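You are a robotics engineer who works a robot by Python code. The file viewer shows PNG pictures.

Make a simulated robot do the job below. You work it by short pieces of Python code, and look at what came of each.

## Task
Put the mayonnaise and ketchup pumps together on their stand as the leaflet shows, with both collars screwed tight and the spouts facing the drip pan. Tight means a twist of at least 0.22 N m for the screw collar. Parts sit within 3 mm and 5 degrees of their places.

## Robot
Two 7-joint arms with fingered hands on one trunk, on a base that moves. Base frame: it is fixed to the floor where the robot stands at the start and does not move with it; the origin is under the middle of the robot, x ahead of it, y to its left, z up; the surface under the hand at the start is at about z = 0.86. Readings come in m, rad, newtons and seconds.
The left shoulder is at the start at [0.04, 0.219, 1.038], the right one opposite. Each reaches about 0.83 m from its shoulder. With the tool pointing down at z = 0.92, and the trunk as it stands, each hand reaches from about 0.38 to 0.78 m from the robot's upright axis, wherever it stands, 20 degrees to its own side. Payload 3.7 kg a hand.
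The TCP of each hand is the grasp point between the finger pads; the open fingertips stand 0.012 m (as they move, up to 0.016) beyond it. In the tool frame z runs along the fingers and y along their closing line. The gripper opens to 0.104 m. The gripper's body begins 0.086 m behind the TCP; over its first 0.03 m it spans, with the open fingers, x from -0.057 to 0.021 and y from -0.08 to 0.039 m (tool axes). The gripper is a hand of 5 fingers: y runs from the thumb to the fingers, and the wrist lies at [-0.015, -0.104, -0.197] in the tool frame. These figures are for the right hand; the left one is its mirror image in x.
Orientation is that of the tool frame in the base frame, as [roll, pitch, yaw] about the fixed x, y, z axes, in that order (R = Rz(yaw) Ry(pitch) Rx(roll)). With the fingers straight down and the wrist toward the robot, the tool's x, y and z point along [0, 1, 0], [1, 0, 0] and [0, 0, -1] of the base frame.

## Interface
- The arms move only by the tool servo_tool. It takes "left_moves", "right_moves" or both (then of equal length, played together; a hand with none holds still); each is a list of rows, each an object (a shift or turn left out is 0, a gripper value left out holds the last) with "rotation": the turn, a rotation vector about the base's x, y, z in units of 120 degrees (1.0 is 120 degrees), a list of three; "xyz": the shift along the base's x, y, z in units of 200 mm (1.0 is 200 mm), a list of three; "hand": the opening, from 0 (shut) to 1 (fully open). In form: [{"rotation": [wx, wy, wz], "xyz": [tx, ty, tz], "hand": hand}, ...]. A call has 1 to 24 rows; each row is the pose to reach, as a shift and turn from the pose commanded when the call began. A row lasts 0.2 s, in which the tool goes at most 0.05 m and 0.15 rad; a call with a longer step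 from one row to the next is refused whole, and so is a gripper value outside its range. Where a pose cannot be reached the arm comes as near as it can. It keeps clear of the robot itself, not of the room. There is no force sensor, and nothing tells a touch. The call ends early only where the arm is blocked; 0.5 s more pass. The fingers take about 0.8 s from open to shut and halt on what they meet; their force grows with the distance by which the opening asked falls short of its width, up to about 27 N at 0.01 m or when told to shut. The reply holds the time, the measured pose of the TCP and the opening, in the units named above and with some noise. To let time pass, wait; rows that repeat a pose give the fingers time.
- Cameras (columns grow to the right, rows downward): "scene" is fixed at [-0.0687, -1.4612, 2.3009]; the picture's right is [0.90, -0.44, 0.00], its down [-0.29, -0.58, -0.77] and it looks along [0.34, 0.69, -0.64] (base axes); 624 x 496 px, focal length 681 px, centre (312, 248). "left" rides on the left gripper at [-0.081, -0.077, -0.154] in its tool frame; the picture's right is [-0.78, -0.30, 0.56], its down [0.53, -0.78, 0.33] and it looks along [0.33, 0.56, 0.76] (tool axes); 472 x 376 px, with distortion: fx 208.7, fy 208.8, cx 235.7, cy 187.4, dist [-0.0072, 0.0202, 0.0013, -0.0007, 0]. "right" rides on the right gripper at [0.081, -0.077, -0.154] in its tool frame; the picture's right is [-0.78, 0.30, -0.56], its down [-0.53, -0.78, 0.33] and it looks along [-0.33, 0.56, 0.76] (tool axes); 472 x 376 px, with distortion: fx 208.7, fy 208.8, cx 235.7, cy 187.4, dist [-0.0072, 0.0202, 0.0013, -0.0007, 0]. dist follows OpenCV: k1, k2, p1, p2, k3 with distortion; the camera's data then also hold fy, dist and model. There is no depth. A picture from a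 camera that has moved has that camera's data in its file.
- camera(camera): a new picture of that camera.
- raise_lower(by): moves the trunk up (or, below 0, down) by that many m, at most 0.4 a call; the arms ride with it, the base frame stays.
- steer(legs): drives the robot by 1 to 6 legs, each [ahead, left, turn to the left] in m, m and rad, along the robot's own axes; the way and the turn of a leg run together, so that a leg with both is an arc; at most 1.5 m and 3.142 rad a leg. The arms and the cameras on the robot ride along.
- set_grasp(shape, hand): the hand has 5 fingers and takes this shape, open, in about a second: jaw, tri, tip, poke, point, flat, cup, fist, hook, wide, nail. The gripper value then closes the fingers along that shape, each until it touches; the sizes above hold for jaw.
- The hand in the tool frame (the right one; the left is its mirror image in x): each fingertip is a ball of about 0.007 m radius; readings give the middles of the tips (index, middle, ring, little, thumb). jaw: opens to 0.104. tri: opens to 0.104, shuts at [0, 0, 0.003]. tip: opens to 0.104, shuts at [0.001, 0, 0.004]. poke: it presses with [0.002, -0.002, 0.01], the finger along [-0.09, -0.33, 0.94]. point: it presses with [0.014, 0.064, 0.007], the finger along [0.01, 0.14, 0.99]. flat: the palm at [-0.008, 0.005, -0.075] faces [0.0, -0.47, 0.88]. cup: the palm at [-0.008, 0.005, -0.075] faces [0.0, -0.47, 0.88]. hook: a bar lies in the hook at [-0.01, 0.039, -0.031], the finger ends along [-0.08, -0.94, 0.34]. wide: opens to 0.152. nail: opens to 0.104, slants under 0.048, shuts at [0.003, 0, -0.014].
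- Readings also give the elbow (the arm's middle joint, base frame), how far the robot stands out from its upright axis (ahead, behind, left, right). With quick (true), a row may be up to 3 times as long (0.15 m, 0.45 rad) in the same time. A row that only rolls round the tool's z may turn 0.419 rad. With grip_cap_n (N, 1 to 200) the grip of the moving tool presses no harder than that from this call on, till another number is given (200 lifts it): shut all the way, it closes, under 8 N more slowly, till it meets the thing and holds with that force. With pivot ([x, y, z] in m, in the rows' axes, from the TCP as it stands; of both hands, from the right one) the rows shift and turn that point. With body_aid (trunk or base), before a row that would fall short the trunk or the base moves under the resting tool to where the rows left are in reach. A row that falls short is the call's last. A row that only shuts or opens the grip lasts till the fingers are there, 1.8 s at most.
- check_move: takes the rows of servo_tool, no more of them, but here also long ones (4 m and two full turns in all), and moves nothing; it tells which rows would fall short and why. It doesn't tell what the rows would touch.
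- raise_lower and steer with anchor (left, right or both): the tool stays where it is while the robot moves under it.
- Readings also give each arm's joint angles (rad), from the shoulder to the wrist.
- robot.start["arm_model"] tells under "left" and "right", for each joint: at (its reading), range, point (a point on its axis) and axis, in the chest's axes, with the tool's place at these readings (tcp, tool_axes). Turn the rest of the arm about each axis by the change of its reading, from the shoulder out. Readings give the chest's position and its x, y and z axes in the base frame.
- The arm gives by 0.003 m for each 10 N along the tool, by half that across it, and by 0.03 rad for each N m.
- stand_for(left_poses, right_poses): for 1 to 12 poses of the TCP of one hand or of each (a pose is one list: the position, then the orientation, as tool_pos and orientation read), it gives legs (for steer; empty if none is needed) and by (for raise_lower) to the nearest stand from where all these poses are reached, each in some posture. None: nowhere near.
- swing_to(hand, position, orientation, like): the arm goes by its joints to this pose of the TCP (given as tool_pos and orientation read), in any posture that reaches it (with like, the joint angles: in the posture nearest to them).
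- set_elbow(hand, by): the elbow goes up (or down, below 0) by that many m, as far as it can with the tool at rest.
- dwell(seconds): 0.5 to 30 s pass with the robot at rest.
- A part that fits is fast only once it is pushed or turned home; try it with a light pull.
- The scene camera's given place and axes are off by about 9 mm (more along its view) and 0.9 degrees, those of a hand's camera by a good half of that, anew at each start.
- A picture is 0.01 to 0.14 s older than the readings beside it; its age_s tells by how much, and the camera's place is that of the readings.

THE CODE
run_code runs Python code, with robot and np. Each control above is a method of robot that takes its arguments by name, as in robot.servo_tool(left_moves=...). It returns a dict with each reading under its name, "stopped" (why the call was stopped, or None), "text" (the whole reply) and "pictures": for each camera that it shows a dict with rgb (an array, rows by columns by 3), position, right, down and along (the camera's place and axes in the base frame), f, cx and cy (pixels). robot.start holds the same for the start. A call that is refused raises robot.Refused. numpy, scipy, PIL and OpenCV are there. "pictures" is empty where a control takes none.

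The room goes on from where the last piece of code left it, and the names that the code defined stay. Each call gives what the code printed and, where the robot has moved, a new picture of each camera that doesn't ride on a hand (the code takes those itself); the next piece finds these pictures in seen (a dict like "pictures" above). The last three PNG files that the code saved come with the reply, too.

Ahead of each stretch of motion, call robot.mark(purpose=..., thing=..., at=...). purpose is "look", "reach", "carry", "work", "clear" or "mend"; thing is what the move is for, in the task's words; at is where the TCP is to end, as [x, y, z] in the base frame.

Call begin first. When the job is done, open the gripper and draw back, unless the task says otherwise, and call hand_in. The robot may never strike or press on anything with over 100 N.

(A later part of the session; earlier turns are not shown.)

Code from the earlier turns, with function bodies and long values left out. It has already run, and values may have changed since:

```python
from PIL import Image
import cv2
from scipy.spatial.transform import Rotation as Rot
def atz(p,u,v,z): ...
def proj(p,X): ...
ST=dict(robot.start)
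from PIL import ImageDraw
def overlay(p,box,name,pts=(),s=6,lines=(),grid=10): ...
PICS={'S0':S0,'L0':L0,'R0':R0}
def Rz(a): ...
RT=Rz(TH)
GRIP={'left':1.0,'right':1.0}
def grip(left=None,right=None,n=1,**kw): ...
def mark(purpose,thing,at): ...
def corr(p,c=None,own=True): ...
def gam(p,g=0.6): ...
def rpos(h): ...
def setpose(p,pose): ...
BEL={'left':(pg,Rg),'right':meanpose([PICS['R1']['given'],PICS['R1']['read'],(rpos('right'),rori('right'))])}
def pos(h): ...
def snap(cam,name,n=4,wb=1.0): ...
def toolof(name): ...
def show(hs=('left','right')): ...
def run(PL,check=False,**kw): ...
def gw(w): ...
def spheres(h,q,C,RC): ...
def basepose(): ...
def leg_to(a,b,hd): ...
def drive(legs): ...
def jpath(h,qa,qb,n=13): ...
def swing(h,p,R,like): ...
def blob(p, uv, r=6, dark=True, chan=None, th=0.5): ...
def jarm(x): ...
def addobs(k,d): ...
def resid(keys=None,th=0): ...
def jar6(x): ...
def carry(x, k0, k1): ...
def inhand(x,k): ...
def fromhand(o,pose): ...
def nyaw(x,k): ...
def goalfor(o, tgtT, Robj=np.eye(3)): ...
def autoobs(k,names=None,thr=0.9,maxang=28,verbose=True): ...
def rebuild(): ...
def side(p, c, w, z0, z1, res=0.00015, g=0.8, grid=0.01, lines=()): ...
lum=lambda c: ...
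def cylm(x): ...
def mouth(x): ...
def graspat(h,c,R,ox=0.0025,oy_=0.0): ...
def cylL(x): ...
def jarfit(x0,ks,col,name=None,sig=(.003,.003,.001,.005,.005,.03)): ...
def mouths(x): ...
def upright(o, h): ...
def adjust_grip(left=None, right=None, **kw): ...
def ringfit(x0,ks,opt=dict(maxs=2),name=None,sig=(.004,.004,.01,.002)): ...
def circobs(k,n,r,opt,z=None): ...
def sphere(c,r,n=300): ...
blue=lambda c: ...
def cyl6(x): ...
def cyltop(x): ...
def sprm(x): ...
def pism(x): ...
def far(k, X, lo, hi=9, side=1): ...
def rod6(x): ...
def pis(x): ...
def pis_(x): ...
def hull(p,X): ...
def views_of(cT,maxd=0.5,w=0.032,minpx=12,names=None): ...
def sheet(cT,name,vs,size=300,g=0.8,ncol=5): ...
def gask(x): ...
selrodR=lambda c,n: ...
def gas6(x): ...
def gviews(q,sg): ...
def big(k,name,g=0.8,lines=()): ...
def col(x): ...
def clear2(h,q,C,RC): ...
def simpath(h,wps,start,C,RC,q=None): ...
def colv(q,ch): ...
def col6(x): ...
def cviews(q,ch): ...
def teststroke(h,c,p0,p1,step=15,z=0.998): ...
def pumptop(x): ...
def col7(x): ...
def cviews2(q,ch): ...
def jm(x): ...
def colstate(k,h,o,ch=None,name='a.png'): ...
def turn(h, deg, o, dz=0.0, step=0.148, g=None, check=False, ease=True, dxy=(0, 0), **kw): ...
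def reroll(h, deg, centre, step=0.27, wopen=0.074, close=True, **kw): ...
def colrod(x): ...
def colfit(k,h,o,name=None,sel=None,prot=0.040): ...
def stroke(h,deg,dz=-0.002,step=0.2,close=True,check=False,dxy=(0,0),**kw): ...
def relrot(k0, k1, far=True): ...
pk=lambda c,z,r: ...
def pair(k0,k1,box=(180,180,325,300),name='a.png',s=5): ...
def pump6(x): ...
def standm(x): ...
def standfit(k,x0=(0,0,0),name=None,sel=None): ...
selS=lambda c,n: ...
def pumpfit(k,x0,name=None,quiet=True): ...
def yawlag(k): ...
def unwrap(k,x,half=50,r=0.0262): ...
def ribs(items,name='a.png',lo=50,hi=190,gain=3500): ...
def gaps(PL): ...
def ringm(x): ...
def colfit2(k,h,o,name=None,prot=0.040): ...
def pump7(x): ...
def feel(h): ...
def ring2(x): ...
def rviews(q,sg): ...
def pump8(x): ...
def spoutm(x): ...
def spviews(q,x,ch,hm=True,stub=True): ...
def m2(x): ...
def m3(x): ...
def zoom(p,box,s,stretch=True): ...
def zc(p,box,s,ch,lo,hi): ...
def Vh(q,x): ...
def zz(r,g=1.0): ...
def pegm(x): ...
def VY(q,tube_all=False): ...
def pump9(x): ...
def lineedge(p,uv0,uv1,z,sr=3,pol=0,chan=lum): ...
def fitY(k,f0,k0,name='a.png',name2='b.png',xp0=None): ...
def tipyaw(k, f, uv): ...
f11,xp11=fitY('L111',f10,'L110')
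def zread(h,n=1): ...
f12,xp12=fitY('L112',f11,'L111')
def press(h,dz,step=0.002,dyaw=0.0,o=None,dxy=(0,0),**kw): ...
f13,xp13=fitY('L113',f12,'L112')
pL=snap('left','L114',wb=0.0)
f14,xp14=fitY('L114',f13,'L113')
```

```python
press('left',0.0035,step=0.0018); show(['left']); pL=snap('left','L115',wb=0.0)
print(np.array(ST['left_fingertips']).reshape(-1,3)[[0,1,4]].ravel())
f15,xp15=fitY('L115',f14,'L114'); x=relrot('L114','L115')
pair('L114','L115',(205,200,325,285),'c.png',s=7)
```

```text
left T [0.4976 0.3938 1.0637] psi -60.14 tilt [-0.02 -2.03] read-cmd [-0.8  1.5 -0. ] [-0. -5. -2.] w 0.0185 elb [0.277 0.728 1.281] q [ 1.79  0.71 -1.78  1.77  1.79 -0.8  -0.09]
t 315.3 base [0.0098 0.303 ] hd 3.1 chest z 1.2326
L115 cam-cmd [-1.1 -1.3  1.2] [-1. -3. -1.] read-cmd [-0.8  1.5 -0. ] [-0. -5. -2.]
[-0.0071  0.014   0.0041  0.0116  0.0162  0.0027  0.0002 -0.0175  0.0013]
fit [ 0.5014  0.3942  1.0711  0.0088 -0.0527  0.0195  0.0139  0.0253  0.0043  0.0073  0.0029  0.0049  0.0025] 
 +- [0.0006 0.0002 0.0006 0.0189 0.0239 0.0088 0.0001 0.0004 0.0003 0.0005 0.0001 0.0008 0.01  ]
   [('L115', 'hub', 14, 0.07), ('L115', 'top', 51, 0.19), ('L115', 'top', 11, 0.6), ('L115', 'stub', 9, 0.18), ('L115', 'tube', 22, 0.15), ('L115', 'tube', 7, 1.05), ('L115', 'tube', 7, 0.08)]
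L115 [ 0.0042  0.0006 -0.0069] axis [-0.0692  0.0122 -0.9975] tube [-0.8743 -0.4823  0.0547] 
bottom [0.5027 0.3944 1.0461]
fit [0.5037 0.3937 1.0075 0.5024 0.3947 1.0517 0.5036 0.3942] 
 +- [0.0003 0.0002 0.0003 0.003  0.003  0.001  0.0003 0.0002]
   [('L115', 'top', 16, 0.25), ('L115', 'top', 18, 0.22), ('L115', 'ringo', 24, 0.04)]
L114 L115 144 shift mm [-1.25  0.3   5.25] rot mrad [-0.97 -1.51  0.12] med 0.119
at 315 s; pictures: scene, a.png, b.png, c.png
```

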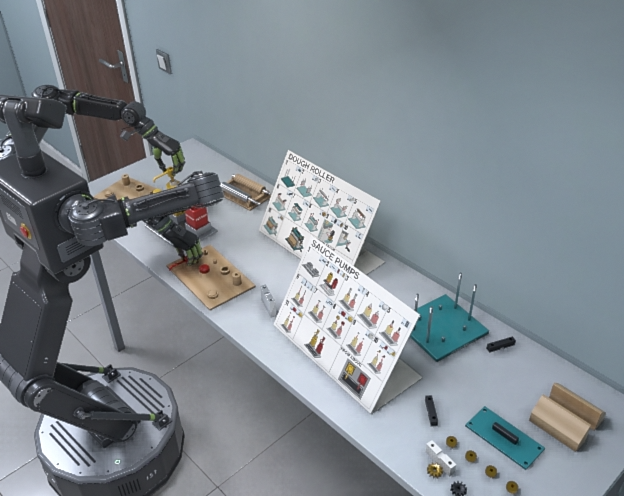

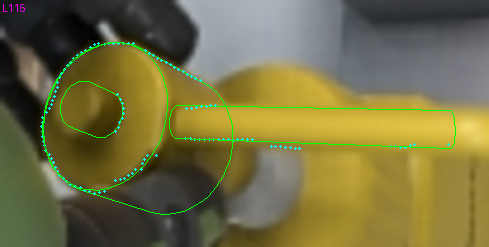

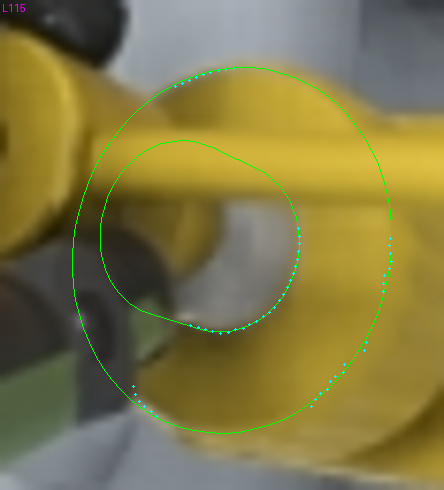

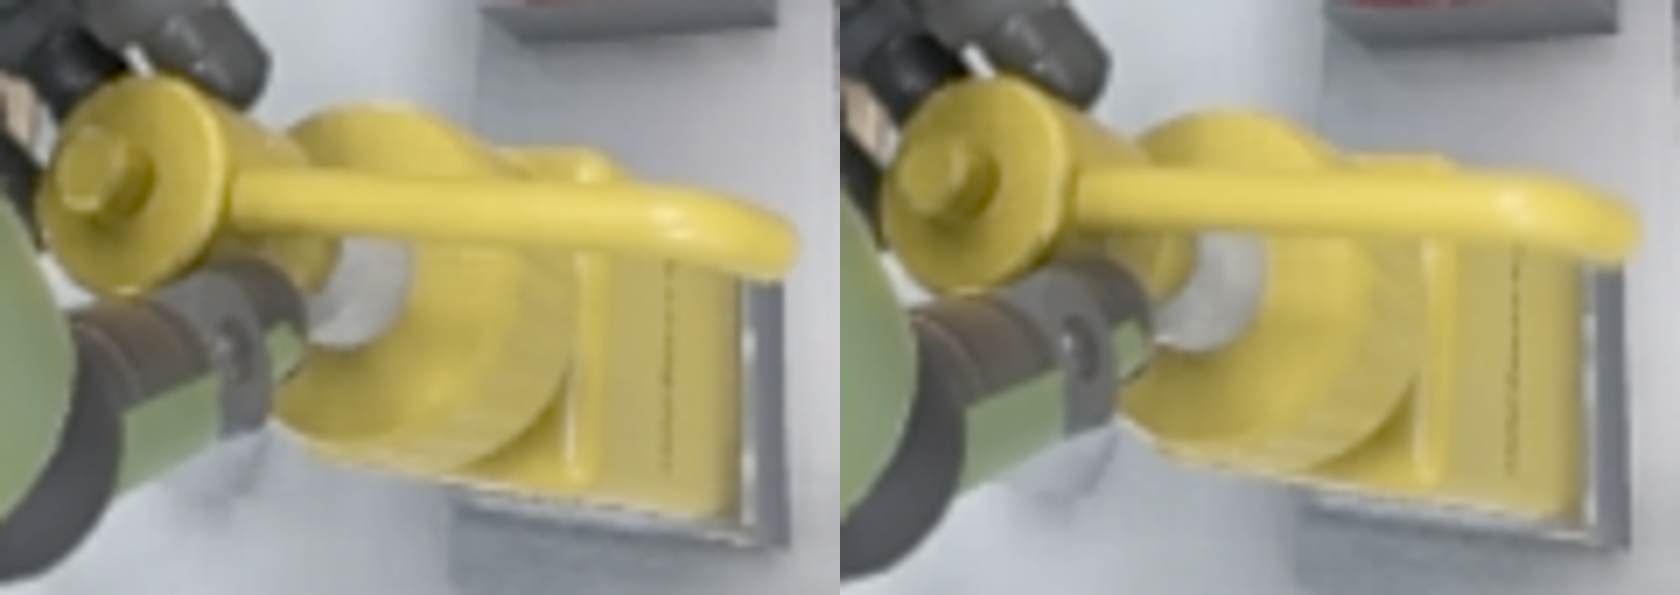

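```python
import types
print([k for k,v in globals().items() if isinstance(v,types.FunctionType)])
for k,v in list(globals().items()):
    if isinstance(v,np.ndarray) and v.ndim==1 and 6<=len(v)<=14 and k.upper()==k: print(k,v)
print(list(PICS))
```

```text
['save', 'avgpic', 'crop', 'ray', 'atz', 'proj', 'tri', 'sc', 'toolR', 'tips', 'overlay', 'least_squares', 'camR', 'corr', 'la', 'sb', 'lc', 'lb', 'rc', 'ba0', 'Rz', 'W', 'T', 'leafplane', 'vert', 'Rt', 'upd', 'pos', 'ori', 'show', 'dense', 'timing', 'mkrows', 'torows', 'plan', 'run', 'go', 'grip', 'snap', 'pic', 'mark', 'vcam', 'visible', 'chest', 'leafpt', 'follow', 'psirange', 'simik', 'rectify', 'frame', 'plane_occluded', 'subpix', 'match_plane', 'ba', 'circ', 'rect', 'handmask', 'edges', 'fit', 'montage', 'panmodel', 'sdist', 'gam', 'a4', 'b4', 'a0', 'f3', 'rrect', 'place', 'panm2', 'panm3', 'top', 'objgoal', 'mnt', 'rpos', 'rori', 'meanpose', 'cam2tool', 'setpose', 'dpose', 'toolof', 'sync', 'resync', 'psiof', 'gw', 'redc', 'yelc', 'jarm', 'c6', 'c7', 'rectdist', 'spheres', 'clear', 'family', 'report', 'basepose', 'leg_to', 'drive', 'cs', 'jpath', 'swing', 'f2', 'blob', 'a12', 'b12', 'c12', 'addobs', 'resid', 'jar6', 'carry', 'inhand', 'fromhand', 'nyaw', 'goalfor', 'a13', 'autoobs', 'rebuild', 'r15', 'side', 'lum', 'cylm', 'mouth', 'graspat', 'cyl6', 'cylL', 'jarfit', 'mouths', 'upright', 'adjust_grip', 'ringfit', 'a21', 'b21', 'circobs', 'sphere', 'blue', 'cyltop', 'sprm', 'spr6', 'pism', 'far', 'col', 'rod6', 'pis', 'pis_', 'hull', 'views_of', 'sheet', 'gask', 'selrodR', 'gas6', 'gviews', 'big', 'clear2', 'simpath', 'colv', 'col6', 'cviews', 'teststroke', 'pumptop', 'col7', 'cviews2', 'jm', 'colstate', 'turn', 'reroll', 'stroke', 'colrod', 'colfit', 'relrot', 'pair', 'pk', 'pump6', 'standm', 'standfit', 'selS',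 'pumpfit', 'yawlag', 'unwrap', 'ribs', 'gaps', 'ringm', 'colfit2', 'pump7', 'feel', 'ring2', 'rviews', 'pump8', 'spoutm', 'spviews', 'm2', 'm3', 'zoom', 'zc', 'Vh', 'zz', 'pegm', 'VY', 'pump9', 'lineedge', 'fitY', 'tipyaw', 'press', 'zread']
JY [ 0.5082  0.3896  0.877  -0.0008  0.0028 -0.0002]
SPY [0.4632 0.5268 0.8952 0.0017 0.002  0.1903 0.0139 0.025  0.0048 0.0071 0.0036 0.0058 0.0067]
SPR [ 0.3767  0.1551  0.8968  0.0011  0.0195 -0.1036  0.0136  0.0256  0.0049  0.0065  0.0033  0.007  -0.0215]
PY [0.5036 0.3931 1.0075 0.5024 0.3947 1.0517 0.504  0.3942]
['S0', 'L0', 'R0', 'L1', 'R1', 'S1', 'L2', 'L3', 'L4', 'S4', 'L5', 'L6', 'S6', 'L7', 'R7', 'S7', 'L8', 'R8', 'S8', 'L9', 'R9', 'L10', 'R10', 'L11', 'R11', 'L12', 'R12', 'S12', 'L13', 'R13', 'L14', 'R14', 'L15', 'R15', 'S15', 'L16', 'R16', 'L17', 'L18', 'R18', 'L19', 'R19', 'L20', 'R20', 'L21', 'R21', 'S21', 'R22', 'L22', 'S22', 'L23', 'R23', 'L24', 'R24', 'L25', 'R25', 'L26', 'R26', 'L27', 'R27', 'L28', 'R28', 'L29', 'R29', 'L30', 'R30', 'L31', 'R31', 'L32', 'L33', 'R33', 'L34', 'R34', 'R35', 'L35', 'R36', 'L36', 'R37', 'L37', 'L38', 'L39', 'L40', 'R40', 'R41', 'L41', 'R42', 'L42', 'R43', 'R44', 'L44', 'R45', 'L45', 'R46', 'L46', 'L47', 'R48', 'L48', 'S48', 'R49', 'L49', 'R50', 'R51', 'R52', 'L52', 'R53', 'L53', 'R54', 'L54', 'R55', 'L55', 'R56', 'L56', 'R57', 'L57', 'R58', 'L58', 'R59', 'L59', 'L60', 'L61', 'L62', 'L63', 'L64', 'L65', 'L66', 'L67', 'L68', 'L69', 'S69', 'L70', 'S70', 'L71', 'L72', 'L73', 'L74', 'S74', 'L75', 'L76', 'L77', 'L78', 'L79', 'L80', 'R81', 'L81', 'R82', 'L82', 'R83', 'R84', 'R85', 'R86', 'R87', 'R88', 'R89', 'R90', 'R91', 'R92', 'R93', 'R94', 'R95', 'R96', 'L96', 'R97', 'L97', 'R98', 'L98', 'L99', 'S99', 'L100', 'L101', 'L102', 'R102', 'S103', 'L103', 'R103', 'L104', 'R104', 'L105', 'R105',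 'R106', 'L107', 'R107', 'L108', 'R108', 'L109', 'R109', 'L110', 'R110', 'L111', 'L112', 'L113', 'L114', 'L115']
at 315 s; pictures: none, as the robot has not moved
```

```python
ks=['L36','L37','L38','L39','L40','R40','R41','L41','R42','L42','R43','R44','L44','R45','L45','R46']
im=Image.new('RGB',(472*4,376*4))
for i,k in enumerate(ks):
    t=Image.fromarray(PICS[k]['rgb']); ImageDraw.Draw(t).text((3,3),k,fill=(255,0,255)); im.paste(t,((i%4)*472,(i//4)*376))
im.save('a.png')
```

```text
at 315 s; pictures: a.png
```

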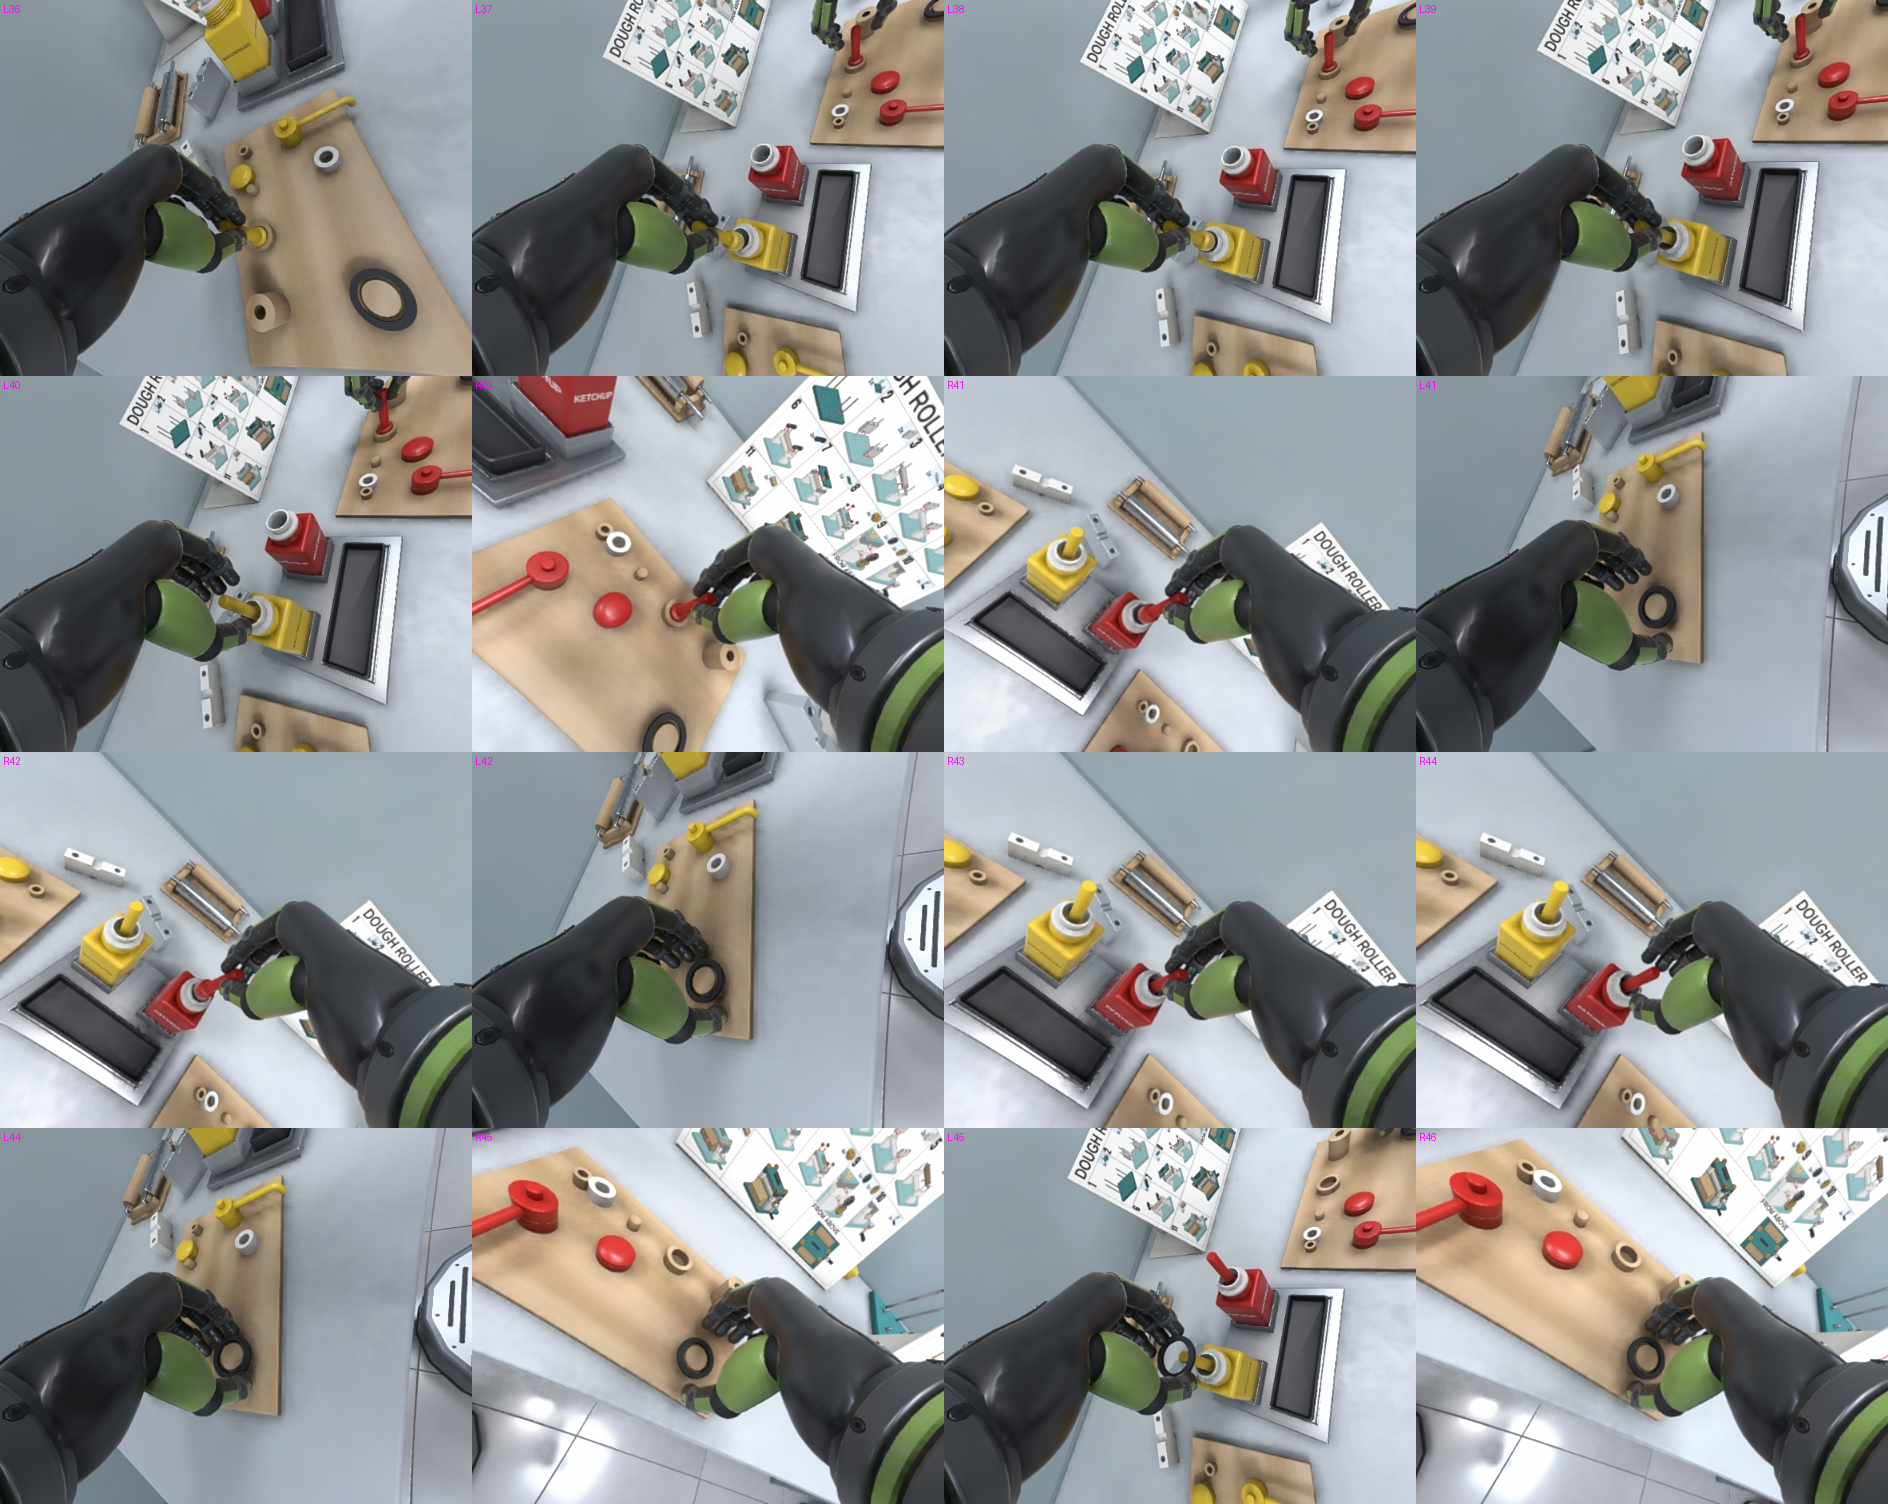

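```python
mark('work','yellow spout',pos('left')+[0,0,0.008])
press('left',0.008,step=0.0027,dyaw=0.012,o=(0.0045,0,0),dxy=(0.0012,0)); show(['left']); pL=snap('left','L116',wb=0.0)
print(np.array(ST['left_fingertips']).reshape(-1,3)[[0,1,4]].ravel())
f16,xp16=fitY('L116',f15,'L115'); x=relrot('L115','L116')
pair('L109','L116',(205,200,325,285),'c.png',s=7)
```

```text
left T [0.4995 0.3926 1.0728] psi -59.11 tilt [-0.19 -2.02] read-cmd [-0.   0.5  1.1] [ 0. -2.  4.] w 0.0184 elb [0.274 0.728 1.294] q [ 1.82  0.7  -1.8   1.77  1.81 -0.8  -0.07]
t 316.5 base [0.0098 0.303 ] hd 3.1 chest z 1.2324
L116 cam-cmd [-0.9 -0.  -0.3] [ 1. -0.  3.] read-cmd [-0.   0.5  1.1] [ 0. -2.  4.]
[-0.0071  0.014   0.0041  0.0125  0.016   0.0032 -0.0011 -0.0186  0.0016]
fit [ 0.5026  0.3945  1.0788  0.0118 -0.0294  0.0595  0.0139  0.0253  0.0043  0.0073  0.0028  0.0048  0.0024] 
 +- [0.0006 0.0002 0.0006 0.0188 0.0223 0.0082 0.0001 0.0004 0.0003 0.0005 0.0001 0.0008 0.01  ]
   [('L116', 'hub', 14, 0.1), ('L116', 'top', 50, 0.22), ('L116', 'top', 13, 0.49), ('L116', 'stub', 10, 0.09), ('L116', 'tube', 23, 0.16), ('L116', 'tube', 8, 0.89), ('L116', 'tube', 7, 0.16)]
L116 [ 0.004   0.0002 -0.0068] axis [-0.0529  0.024  -0.9983] tube [-0.8865 -0.4613  0.0359] 
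bottom [0.5033 0.3948 1.0539]
fit [0.5054 0.3934 1.0076 0.5024 0.3947 1.0517 0.505  0.394 ] 
 +- [0.0003 0.0002 0.0003 0.003  0.003  0.001  0.0003 0.0002]
   [('L116', 'top', 20, 0.1), ('L116', 'top', 25, 0.1), ('L116', 'ringo', 28, 0.06)]
L115 L116 149 shift mm [0.1  0.83 7.63] rot mrad [-2.04 -0.31 16.7 ] med 0.193
at 317 s; pictures: scene, a.png, b.png, c.png
```

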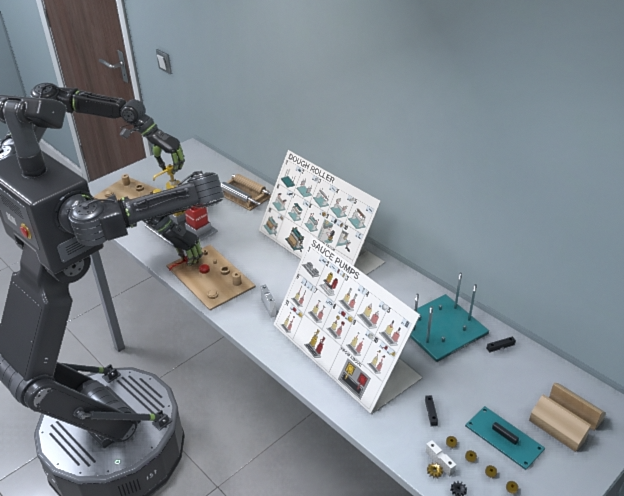

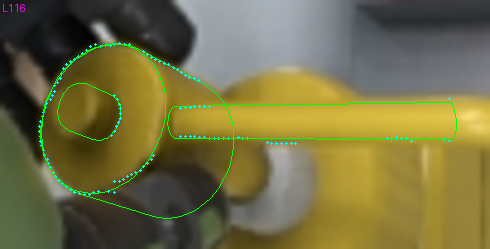

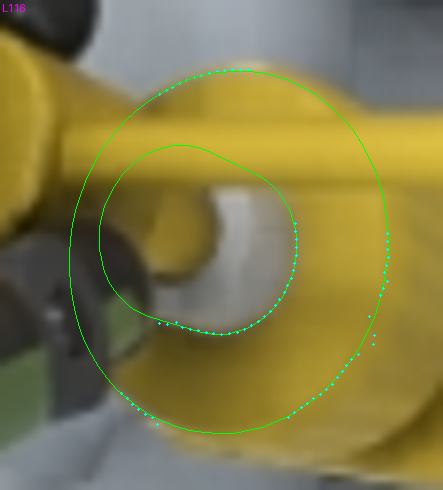

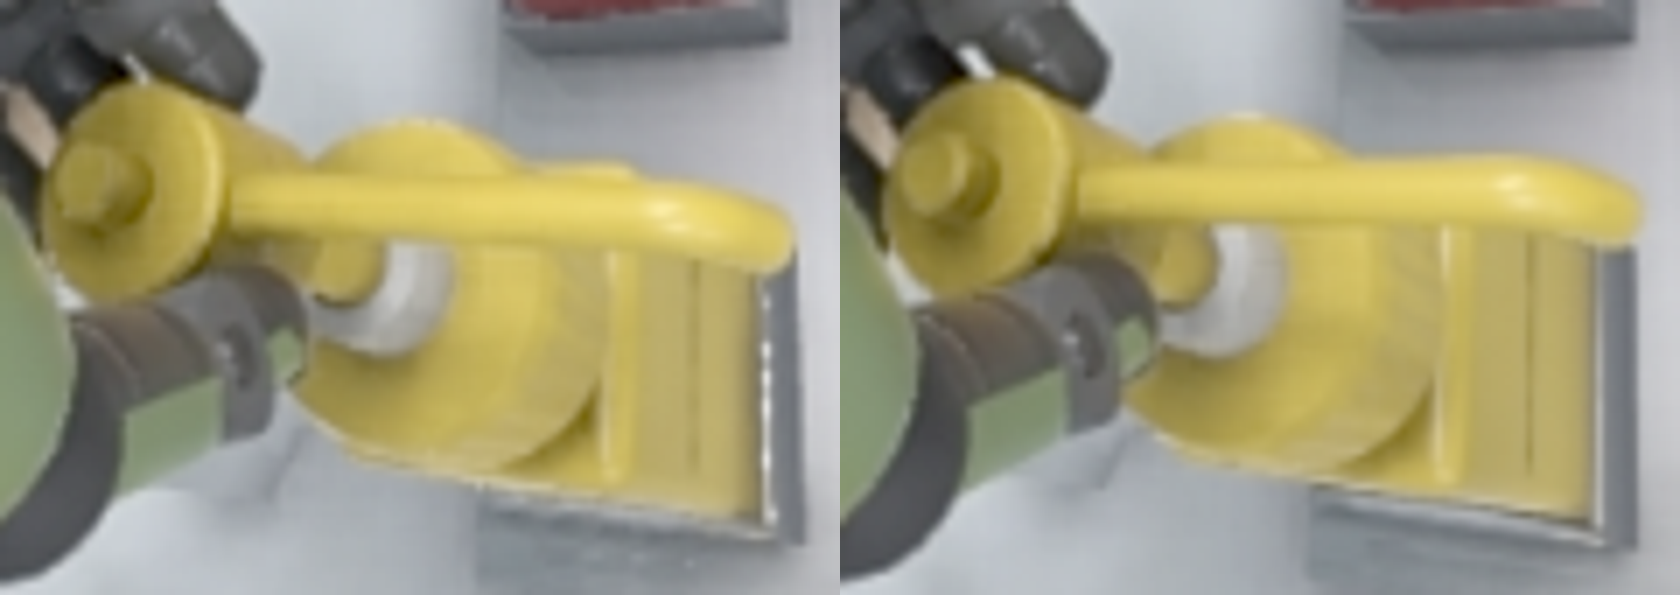

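```python
def regto(k0,k1):
    # picture k1 with its camera pose found from table features relative to k0
    x=relrot(k0,k1); p0,R0=toolof(k0); old=dict(PICS[k1])
    q=dict(PICS[k1]); setpose(q,(p0+x[:3],Rot.from_rotvec(x[3:]).as_matrix()@R0)); return corr(q)
def track(qa,qb,pts,z):
    a=cv2.cvtColor(qa['rgb'],cv2.COLOR_RGB2GRAY); b=cv2.cvtColor(qb['rgb'],cv2.COLOR_RGB2GRAY)
    for (u,v),zz_ in zip(pts,z):
        X=atz(qa,u,v,zz_); g=proj(qb,X)
        p1,s,e=cv2.calcOpticalFlowPyrLK(a,b,np.float32([[[u,v]]]),np.float32([[g]]),winSize=(9,9),maxLevel=0,flags=cv2.OPTFLOW_USE_INITIAL_FLOW)
        print((u,v),zz_,'moved px',np.round(p1[0,0]-g,2),' per mm of lift',np.round(proj(qb,X+[0,0,0.001])-g,2))
qa=corr(PICS['L109'])
for k in ('L110','L115','L116'):
    qb=regto('L109',k); print(k)
    track(qa,qb,[(267,245),(258,249.5),(293.5,266),(304,262),(252,262),(314,274),(290,206)],[1.01,1.012,0.975,0.93,1.007,0.885,0.87])
```

```text
L109 L110 141 shift mm [ 1.17 -0.8  -8.48] rot mrad [-1.28  1.06 25.39] med 0.221
L110
(267, 245) 1.01 moved px [ 2.56 -2.03]  per mm of lift [-0.42 -0.15]
(258, 249.5) 1.012 moved px [ 0.87 -0.15]  per mm of lift [-0.44 -0.14]
(293.5, 266) 0.975 moved px [-0.39  0.08]  per mm of lift [-0.31 -0.07]
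(304, 262) 0.93 moved px [-0.12  1.66]  per mm of lift [-0.23 -0.07]
(252, 262) 1.007 moved px [0.6 0.5]  per mm of lift [-0.46 -0.09]
(314, 274) 0.885 moved px [-0.24  0.23]  per mm of lift [-0.19 -0.04]
(290, 206) 0.87 moved px [-7.94 -0.26]  per mm of lift [-0.19 -0.17]
L109 L115 141 shift mm [ -0.06  -0.89 -10.49] rot mrad [0.91 1.73 9.92] med 0.247
L115
(267, 245) 1.01 moved px [ 0.73 -3.19]  per mm of lift [-0.42 -0.15]
(258, 249.5) 1.012 moved px [0.65 0.15]  per mm of lift [-0.45 -0.13]
(293.5, 266) 0.975 moved px [-0.23  0.4 ]  per mm of lift [-0.31 -0.07]
(304, 262) 0.93 moved px [-0.3   1.19]  per mm of lift [-0.24 -0.07]
(252, 262) 1.007 moved px [-0.76  0.14]  per mm of lift [-0.46 -0.09]
(314, 274) 0.885 moved px [-0.25  0.04]  per mm of lift [-0.19 -0.04]
(290, 206) 0.87 moved px [-9.97 -0.93]  per mm of lift [-0.2  -0.17]
L109 L116 142 shift mm [-0.45 -0.33 -2.95] rot mrad [-0.34 -0.74 26.94] med 0.17
L116
(267, 245) 1.01 moved px [ 2.34 -0.7 ]  per mm of lift [-0.4  -0.15]
(258, 249.5) 1.012 moved px [0.69 0.5 ]  per mm of lift [-0.43 -0.13]
(293.5, 266) 0.975 moved px [ 0.5  -0.25]  per mm of lift [-0.3  -0.07]
(304, 262) 0.93 moved px [ 0.71 -0.12]  per mm of lift [-0.23 -0.07]
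(252, 262) 1.007 moved px [1.02 1.19]  per mm of lift [-0.44 -0.09]
(314, 274) 0.885 moved px [-0.16  0.13]  per mm of lift [-0.18 -0.04]
(290, 206) 0.87 moved px [-4.96 -0.02]  per mm of lift [-0.19 -0.17]
at 317 s; pictures: none, as the robot has not moved
```

```python
mark('work','yellow spout',pos('left')+[0,0,0.006])
press('left',0.006,step=0.003,dyaw=-0.015,o=(0.0045,0,0)); show(['left']); pL=snap('left','L117',wb=0.0)
print(np.array(ST['left_fingertips']).reshape(-1,3)[[0,1,4]].ravel())
f17,xp17=fitY('L117',f16,'L116'); x=relrot('L116','L117')
pair('L116','L117',(205,200,325,285),'c.png',s=7)
```

```text
left T [0.4982 0.3942 1.0763] psi -59.91 tilt [-0.33 -1.95] read-cmd [-1.4  2.  -1.4] [1. 0. 5.] w 0.0184 elb [0.274 0.728 1.294] q [ 1.82  0.7  -1.78  1.76  1.83 -0.82 -0.1 ]
t 317.4 base [0.0098 0.303 ] hd 3.1 chest z 1.2324
L117 cam-cmd [ 0.3 -0.5 -1. ] [-1. -1.  5.] read-cmd [-1.4  2.  -1.4] [1. 0. 5.]
[-0.0071  0.014   0.0041  0.0125  0.016   0.0032 -0.0011 -0.0186  0.0016]
fit [ 0.5026  0.3951  1.0833  0.0082 -0.0255  0.0434  0.014   0.0253  0.0043  0.0073  0.0027  0.0045  0.0029] 
 +- [0.0006 0.0002 0.0006 0.0186 0.0226 0.0083 0.0001 0.0004 0.0003 0.0005 0.0001 0.0008 0.01  ]
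   [('L117', 'hub', 14, 0.08), ('L117', 'top', 51, 0.18), ('L117', 'top', 13, 0.56), ('L117', 'stub', 10, 0.09), ('L117', 'tube', 23, 0.22), ('L117', 'tube', 7, 0.87), ('L117', 'tube', 7, 0.16)]
L117 [ 0.0041  0.0002 -0.0068] axis [-0.0484  0.0226 -0.9986] tube [-0.8853 -0.4639  0.0324] 
bottom [0.5033 0.3953 1.0583]
fit [0.5035 0.3916 1.0075 0.5024 0.3947 1.0517 0.507  0.3943] 
 +- [0.0003 0.0003 0.0003 0.003  0.003  0.001  0.0003 0.0002]
   [('L117', 'top', 13, 0.49), ('L117', 'top', 29, 0.42), ('L117', 'ringo', 28, 0.12)]
L116 L117 145 shift mm [-0.02  0.58  5.14] rot mrad [ -0.45  -0.8  -13.7 ] med 0.158
at 317 s; pictures: scene, a.png, b.png, c.png
```

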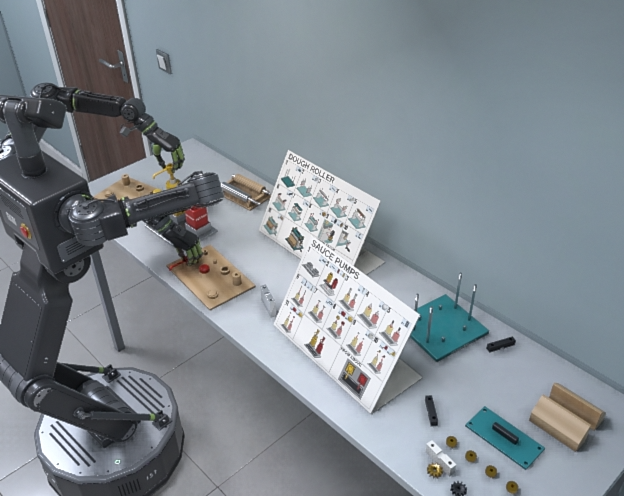

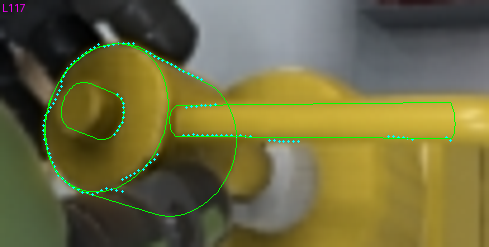

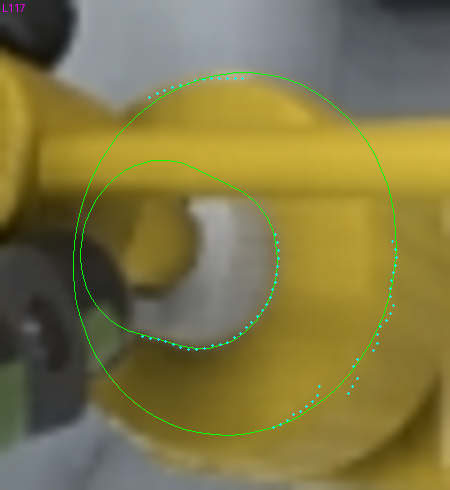

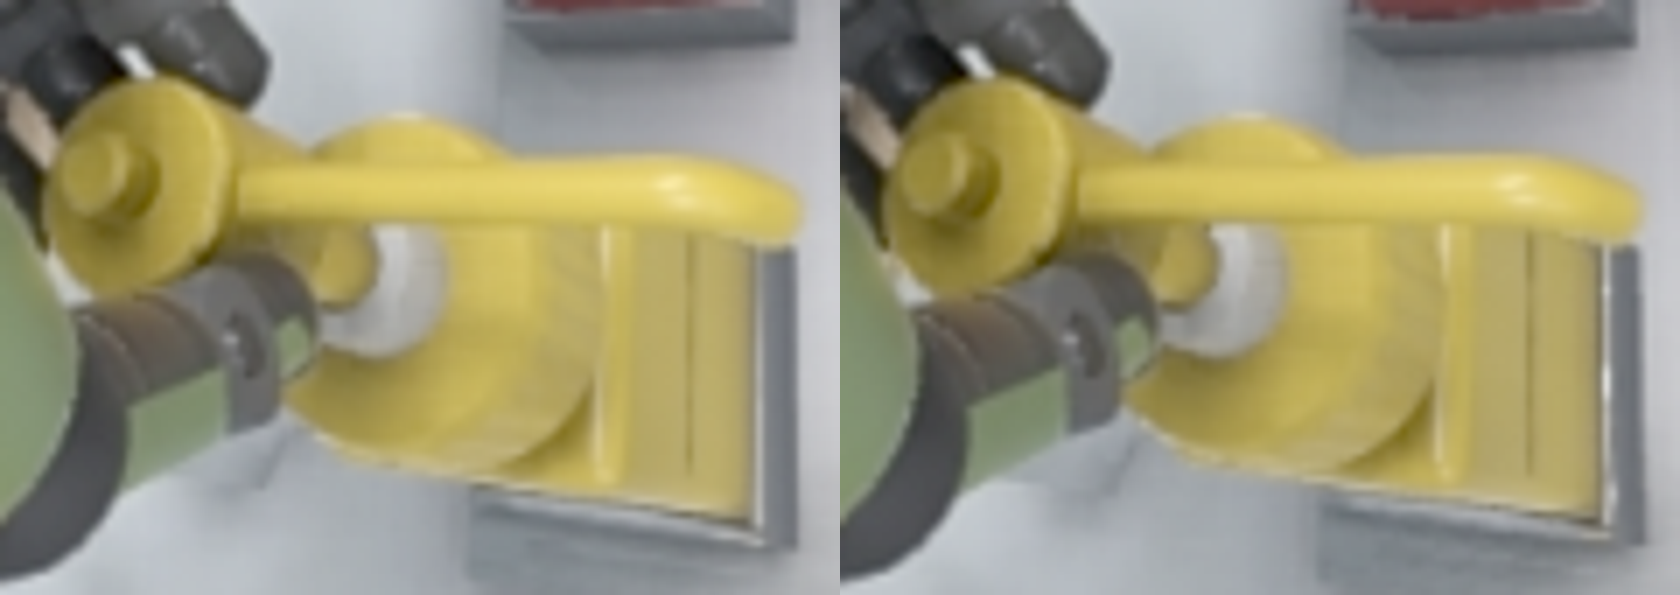

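```python
p=pos('left'); tg=p.copy(); tg[2]=1.0588; tg+=RT@np.array([0.0005,-0.0005,0])
mark('work','yellow spout',tg)
press('left',tg[2]-p[2],step=0.004,dxy=(0.0005,-0.0005),dyaw=-0.005,o=(0.0045,0,0)); show(['left']); pL=snap('left','L118',wb=0.0)
print(np.array(ST['left_fingertips']).reshape(-1,3)[[0,1,4]].ravel())
f18,xp18=fitY('L118',f15,'L115'); x=relrot('L113','L118')
pair('L113','L118',(205,200,325,285),'c.png',s=7)
```

```text
left T [0.4992 0.3921 1.0581] psi -60.42 tilt [-0.37 -2.02] read-cmd [-0.9  0.4 -0.7] [-0.  1.  1.] w 0.0183 elb [0.28  0.727 1.28 ] q [ 1.78  0.7  -1.79  1.76  1.81 -0.79 -0.11]
t 318.6 base [0.0098 0.303 ] hd 3.1 chest z 1.2324
L118 cam-cmd [-0.3 -2.4 -0.6] [-3.  2.  3.] read-cmd [-0.9  0.4 -0.7] [-0.  1.  1.]
[-0.0059  0.0145  0.0039  0.0125  0.016   0.0032 -0.0014 -0.0177  0.0024]
fit [ 0.5035  0.3928  1.0649  0.008  -0.039   0.0465  0.0139  0.0253  0.0042  0.0073  0.0028  0.0048  0.0025] 
 +- [0.0006 0.0002 0.0007 0.0194 0.0221 0.0086 0.0001 0.0004 0.0003 0.0005 0.0001 0.0008 0.01  ]
   [('L118', 'hub', 13, 0.25), ('L118', 'top', 52, 0.19), ('L118', 'top', 13, 0.54), ('L118', 'stub', 9, 0.1), ('L118', 'tube', 23, 0.41), ('L118', 'tube', 7, 0.69), ('L118', 'tube', 7, 0.17)]
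L118 [ 0.0044  0.0004 -0.0068] axis [-0.0624  0.0171 -0.9979] tube [-0.8896 -0.4542  0.0479] 
bottom [0.5045 0.3931 1.0399]
fit [0.5026 0.3926 1.0075 0.5024 0.3947 1.0517 0.5034 0.3926] 
 +- [0.0004 0.0002 0.0003 0.003  0.003  0.001  0.0003 0.0002]
   [('L118', 'top', 12, 0.05), ('L118', 'top', 25, 0.9), ('L118', 'ringo', 22, 0.03)]
L113 L118 155 shift mm [-0.66 -0.57  1.74] rot mrad [ 3.46 14.07 -6.05] med 0.126
at 319 s; pictures: scene, a.png, b.png, c.png
```

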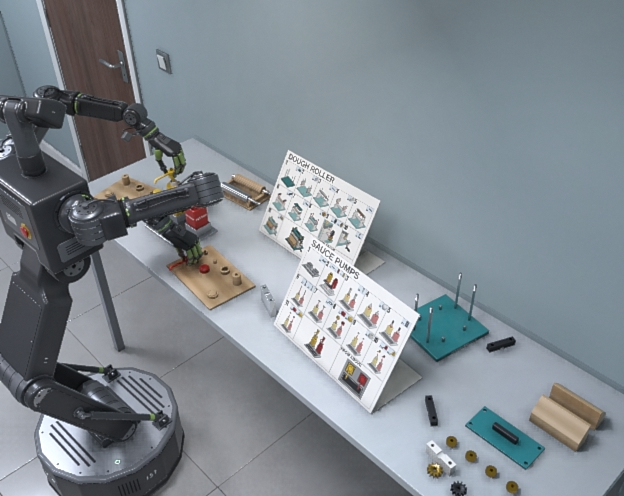

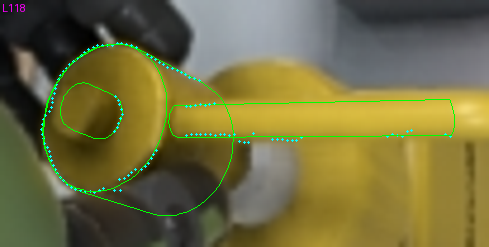

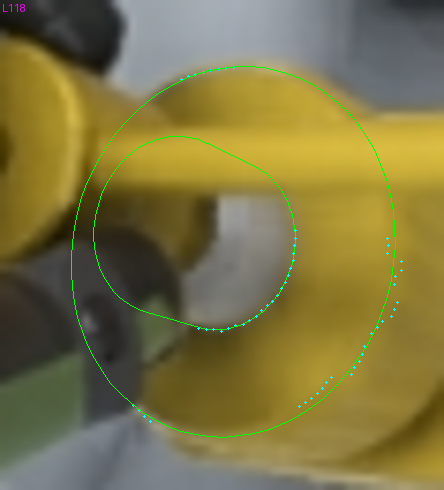

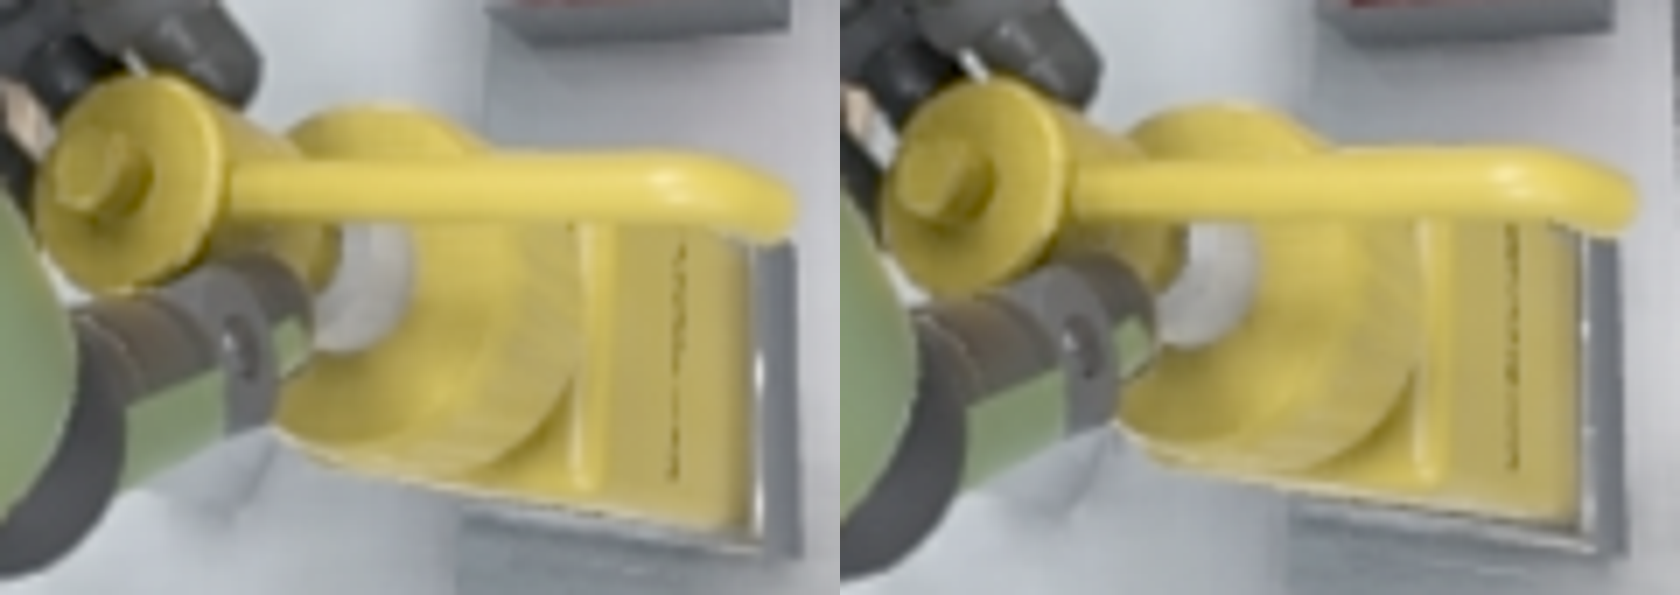

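```python
mark('clear','yellow spout',pos('left'))
grip(left=gw(0.048)); show(); pL=snap('left','L119'); pR=snap('right','R119')
f19,xp19=fitY('L119',f18,'L118')
overlay(gam(pL,1.0),(205,200,325,285),'c.png',s=9)
print(lineedge(pL,(364,178),(373.5,272),0.882) if False else '')
```

```text
left T [0.4992 0.392  1.0582] psi -60.42 tilt [-0.37 -2.02] read-cmd [-0.8  0.2 -0.6] [-0.  1.  1.] w 0.0483 elb [0.28  0.727 1.28 ] q [ 1.78  0.7  -1.79  1.76  1.81 -0.79 -0.11]
right T [0.3787 0.1574 0.8879] psi -54.79 tilt [-0.41 -0.11] read-cmd [-1.4  0.4 -1.2] [-2.  3.  1.] w 0.0191 elb [ 0.367 -0.012  1.24 ] q [ 1.64  0.41 -2.21  2.18 -2.08  1.66 -0.26]
t 319.9 base [0.0098 0.303 ] hd 3.1 chest z 1.2324
L119 cam-cmd [-0.2 -2.5 -0.5] [-3.  1.  3.] read-cmd [-0.8  0.2 -0.6] [-0.  1.  1.]
R119 cam-cmd [0.1 0.5 0. ] [-2.  2. -0.] read-cmd [-1.4  0.4 -1.2] [-2.  3.  1.]
fit [ 0.5031  0.3927  1.0651  0.0083 -0.0233  0.0592  0.0139  0.0253  0.0042  0.0073  0.0029  0.0046  0.0026] 
 +- [0.0006 0.0002 0.0006 0.0186 0.0211 0.0091 0.0001 0.0004 0.0003 0.0005 0.0002 0.0008 0.01  ]
   [('L119', 'hub', 14, 0.08), ('L119', 'top', 50, 0.06), ('L119', 'top', 12, 0.94), ('L119', 'stub', 9, 0.13), ('L119', 'tube', 22, 0.62), ('L119', 'tube', 7, 0.74), ('L119', 'tube', 7, 0.2)]
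L119 [ 0.0036  0.0004 -0.0068] axis [-0.048   0.0247 -0.9985] tube [-0.8965 -0.4418  0.0321] 
bottom [0.5037 0.3929 1.0401]
fit [0.5035 0.3928 1.0075 0.5024 0.3947 1.0517 0.5037 0.3929] 
 +- [0.0004 0.0003 0.0003 0.003  0.003  0.001  0.0003 0.0002]
   [('L119', 'top', 9, 0.11), ('L119', 'top', 27, 0.67), ('L119', 'ringo', 23, 0.07)]
at 320 s; pictures: scene, a.png, b.png, c.png
```

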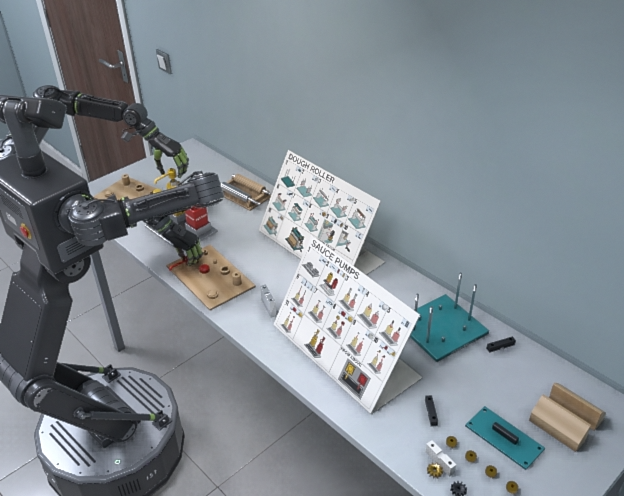

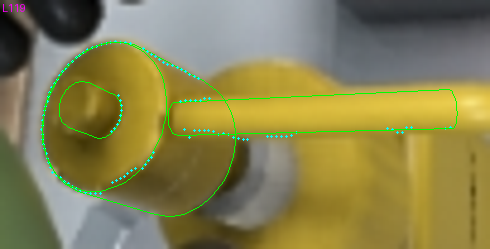

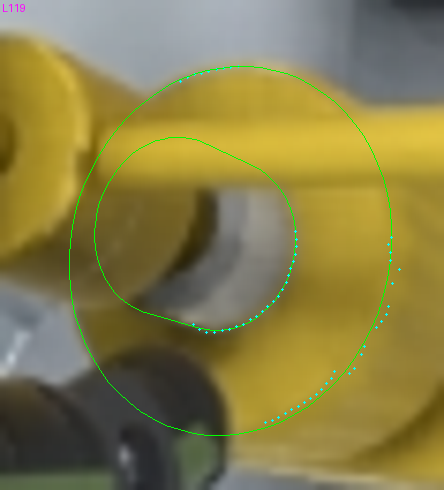

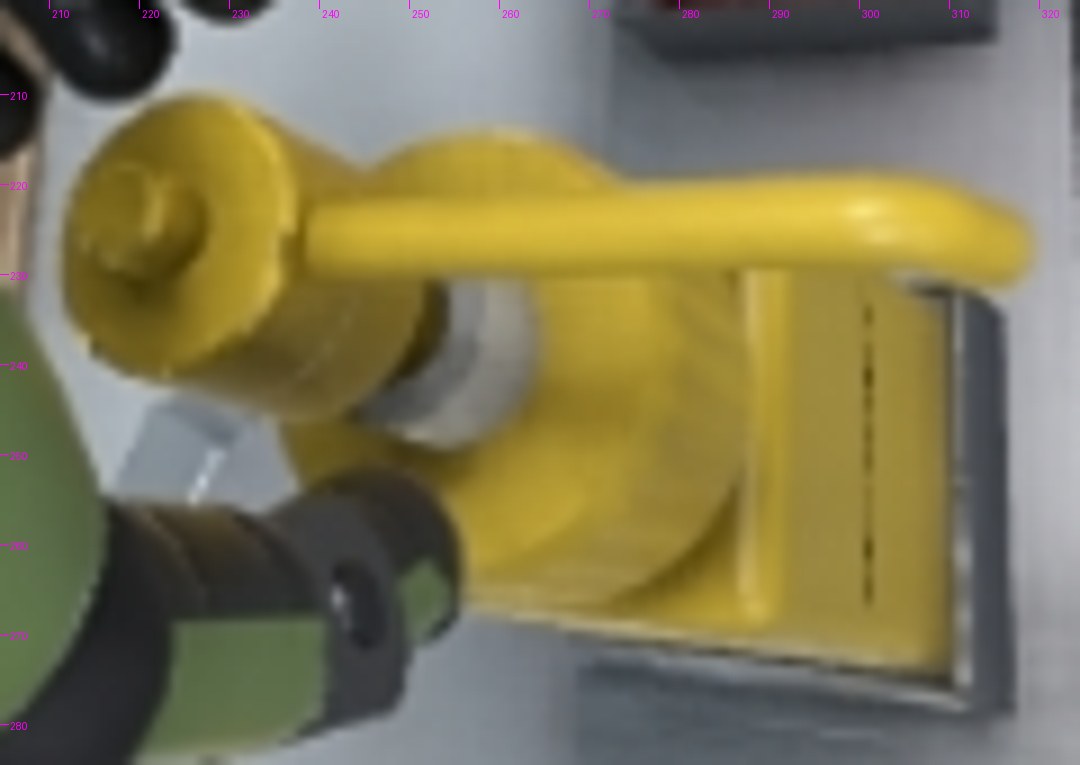

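```python
vs=views_of((0.53,0.57,0.877),0.3,0.035); print([v[0] if isinstance(v,tuple) else v for v in vs])
sheet(None,'a.png',vs[:16])
vs2=views_of((0.389,0.093,0.877),0.3,0.035); sheet(None,'b.png',vs2[:16])
```

```text
['L34', 'L35', 'L36']
at 320 s; pictures: a.png, b.png
```

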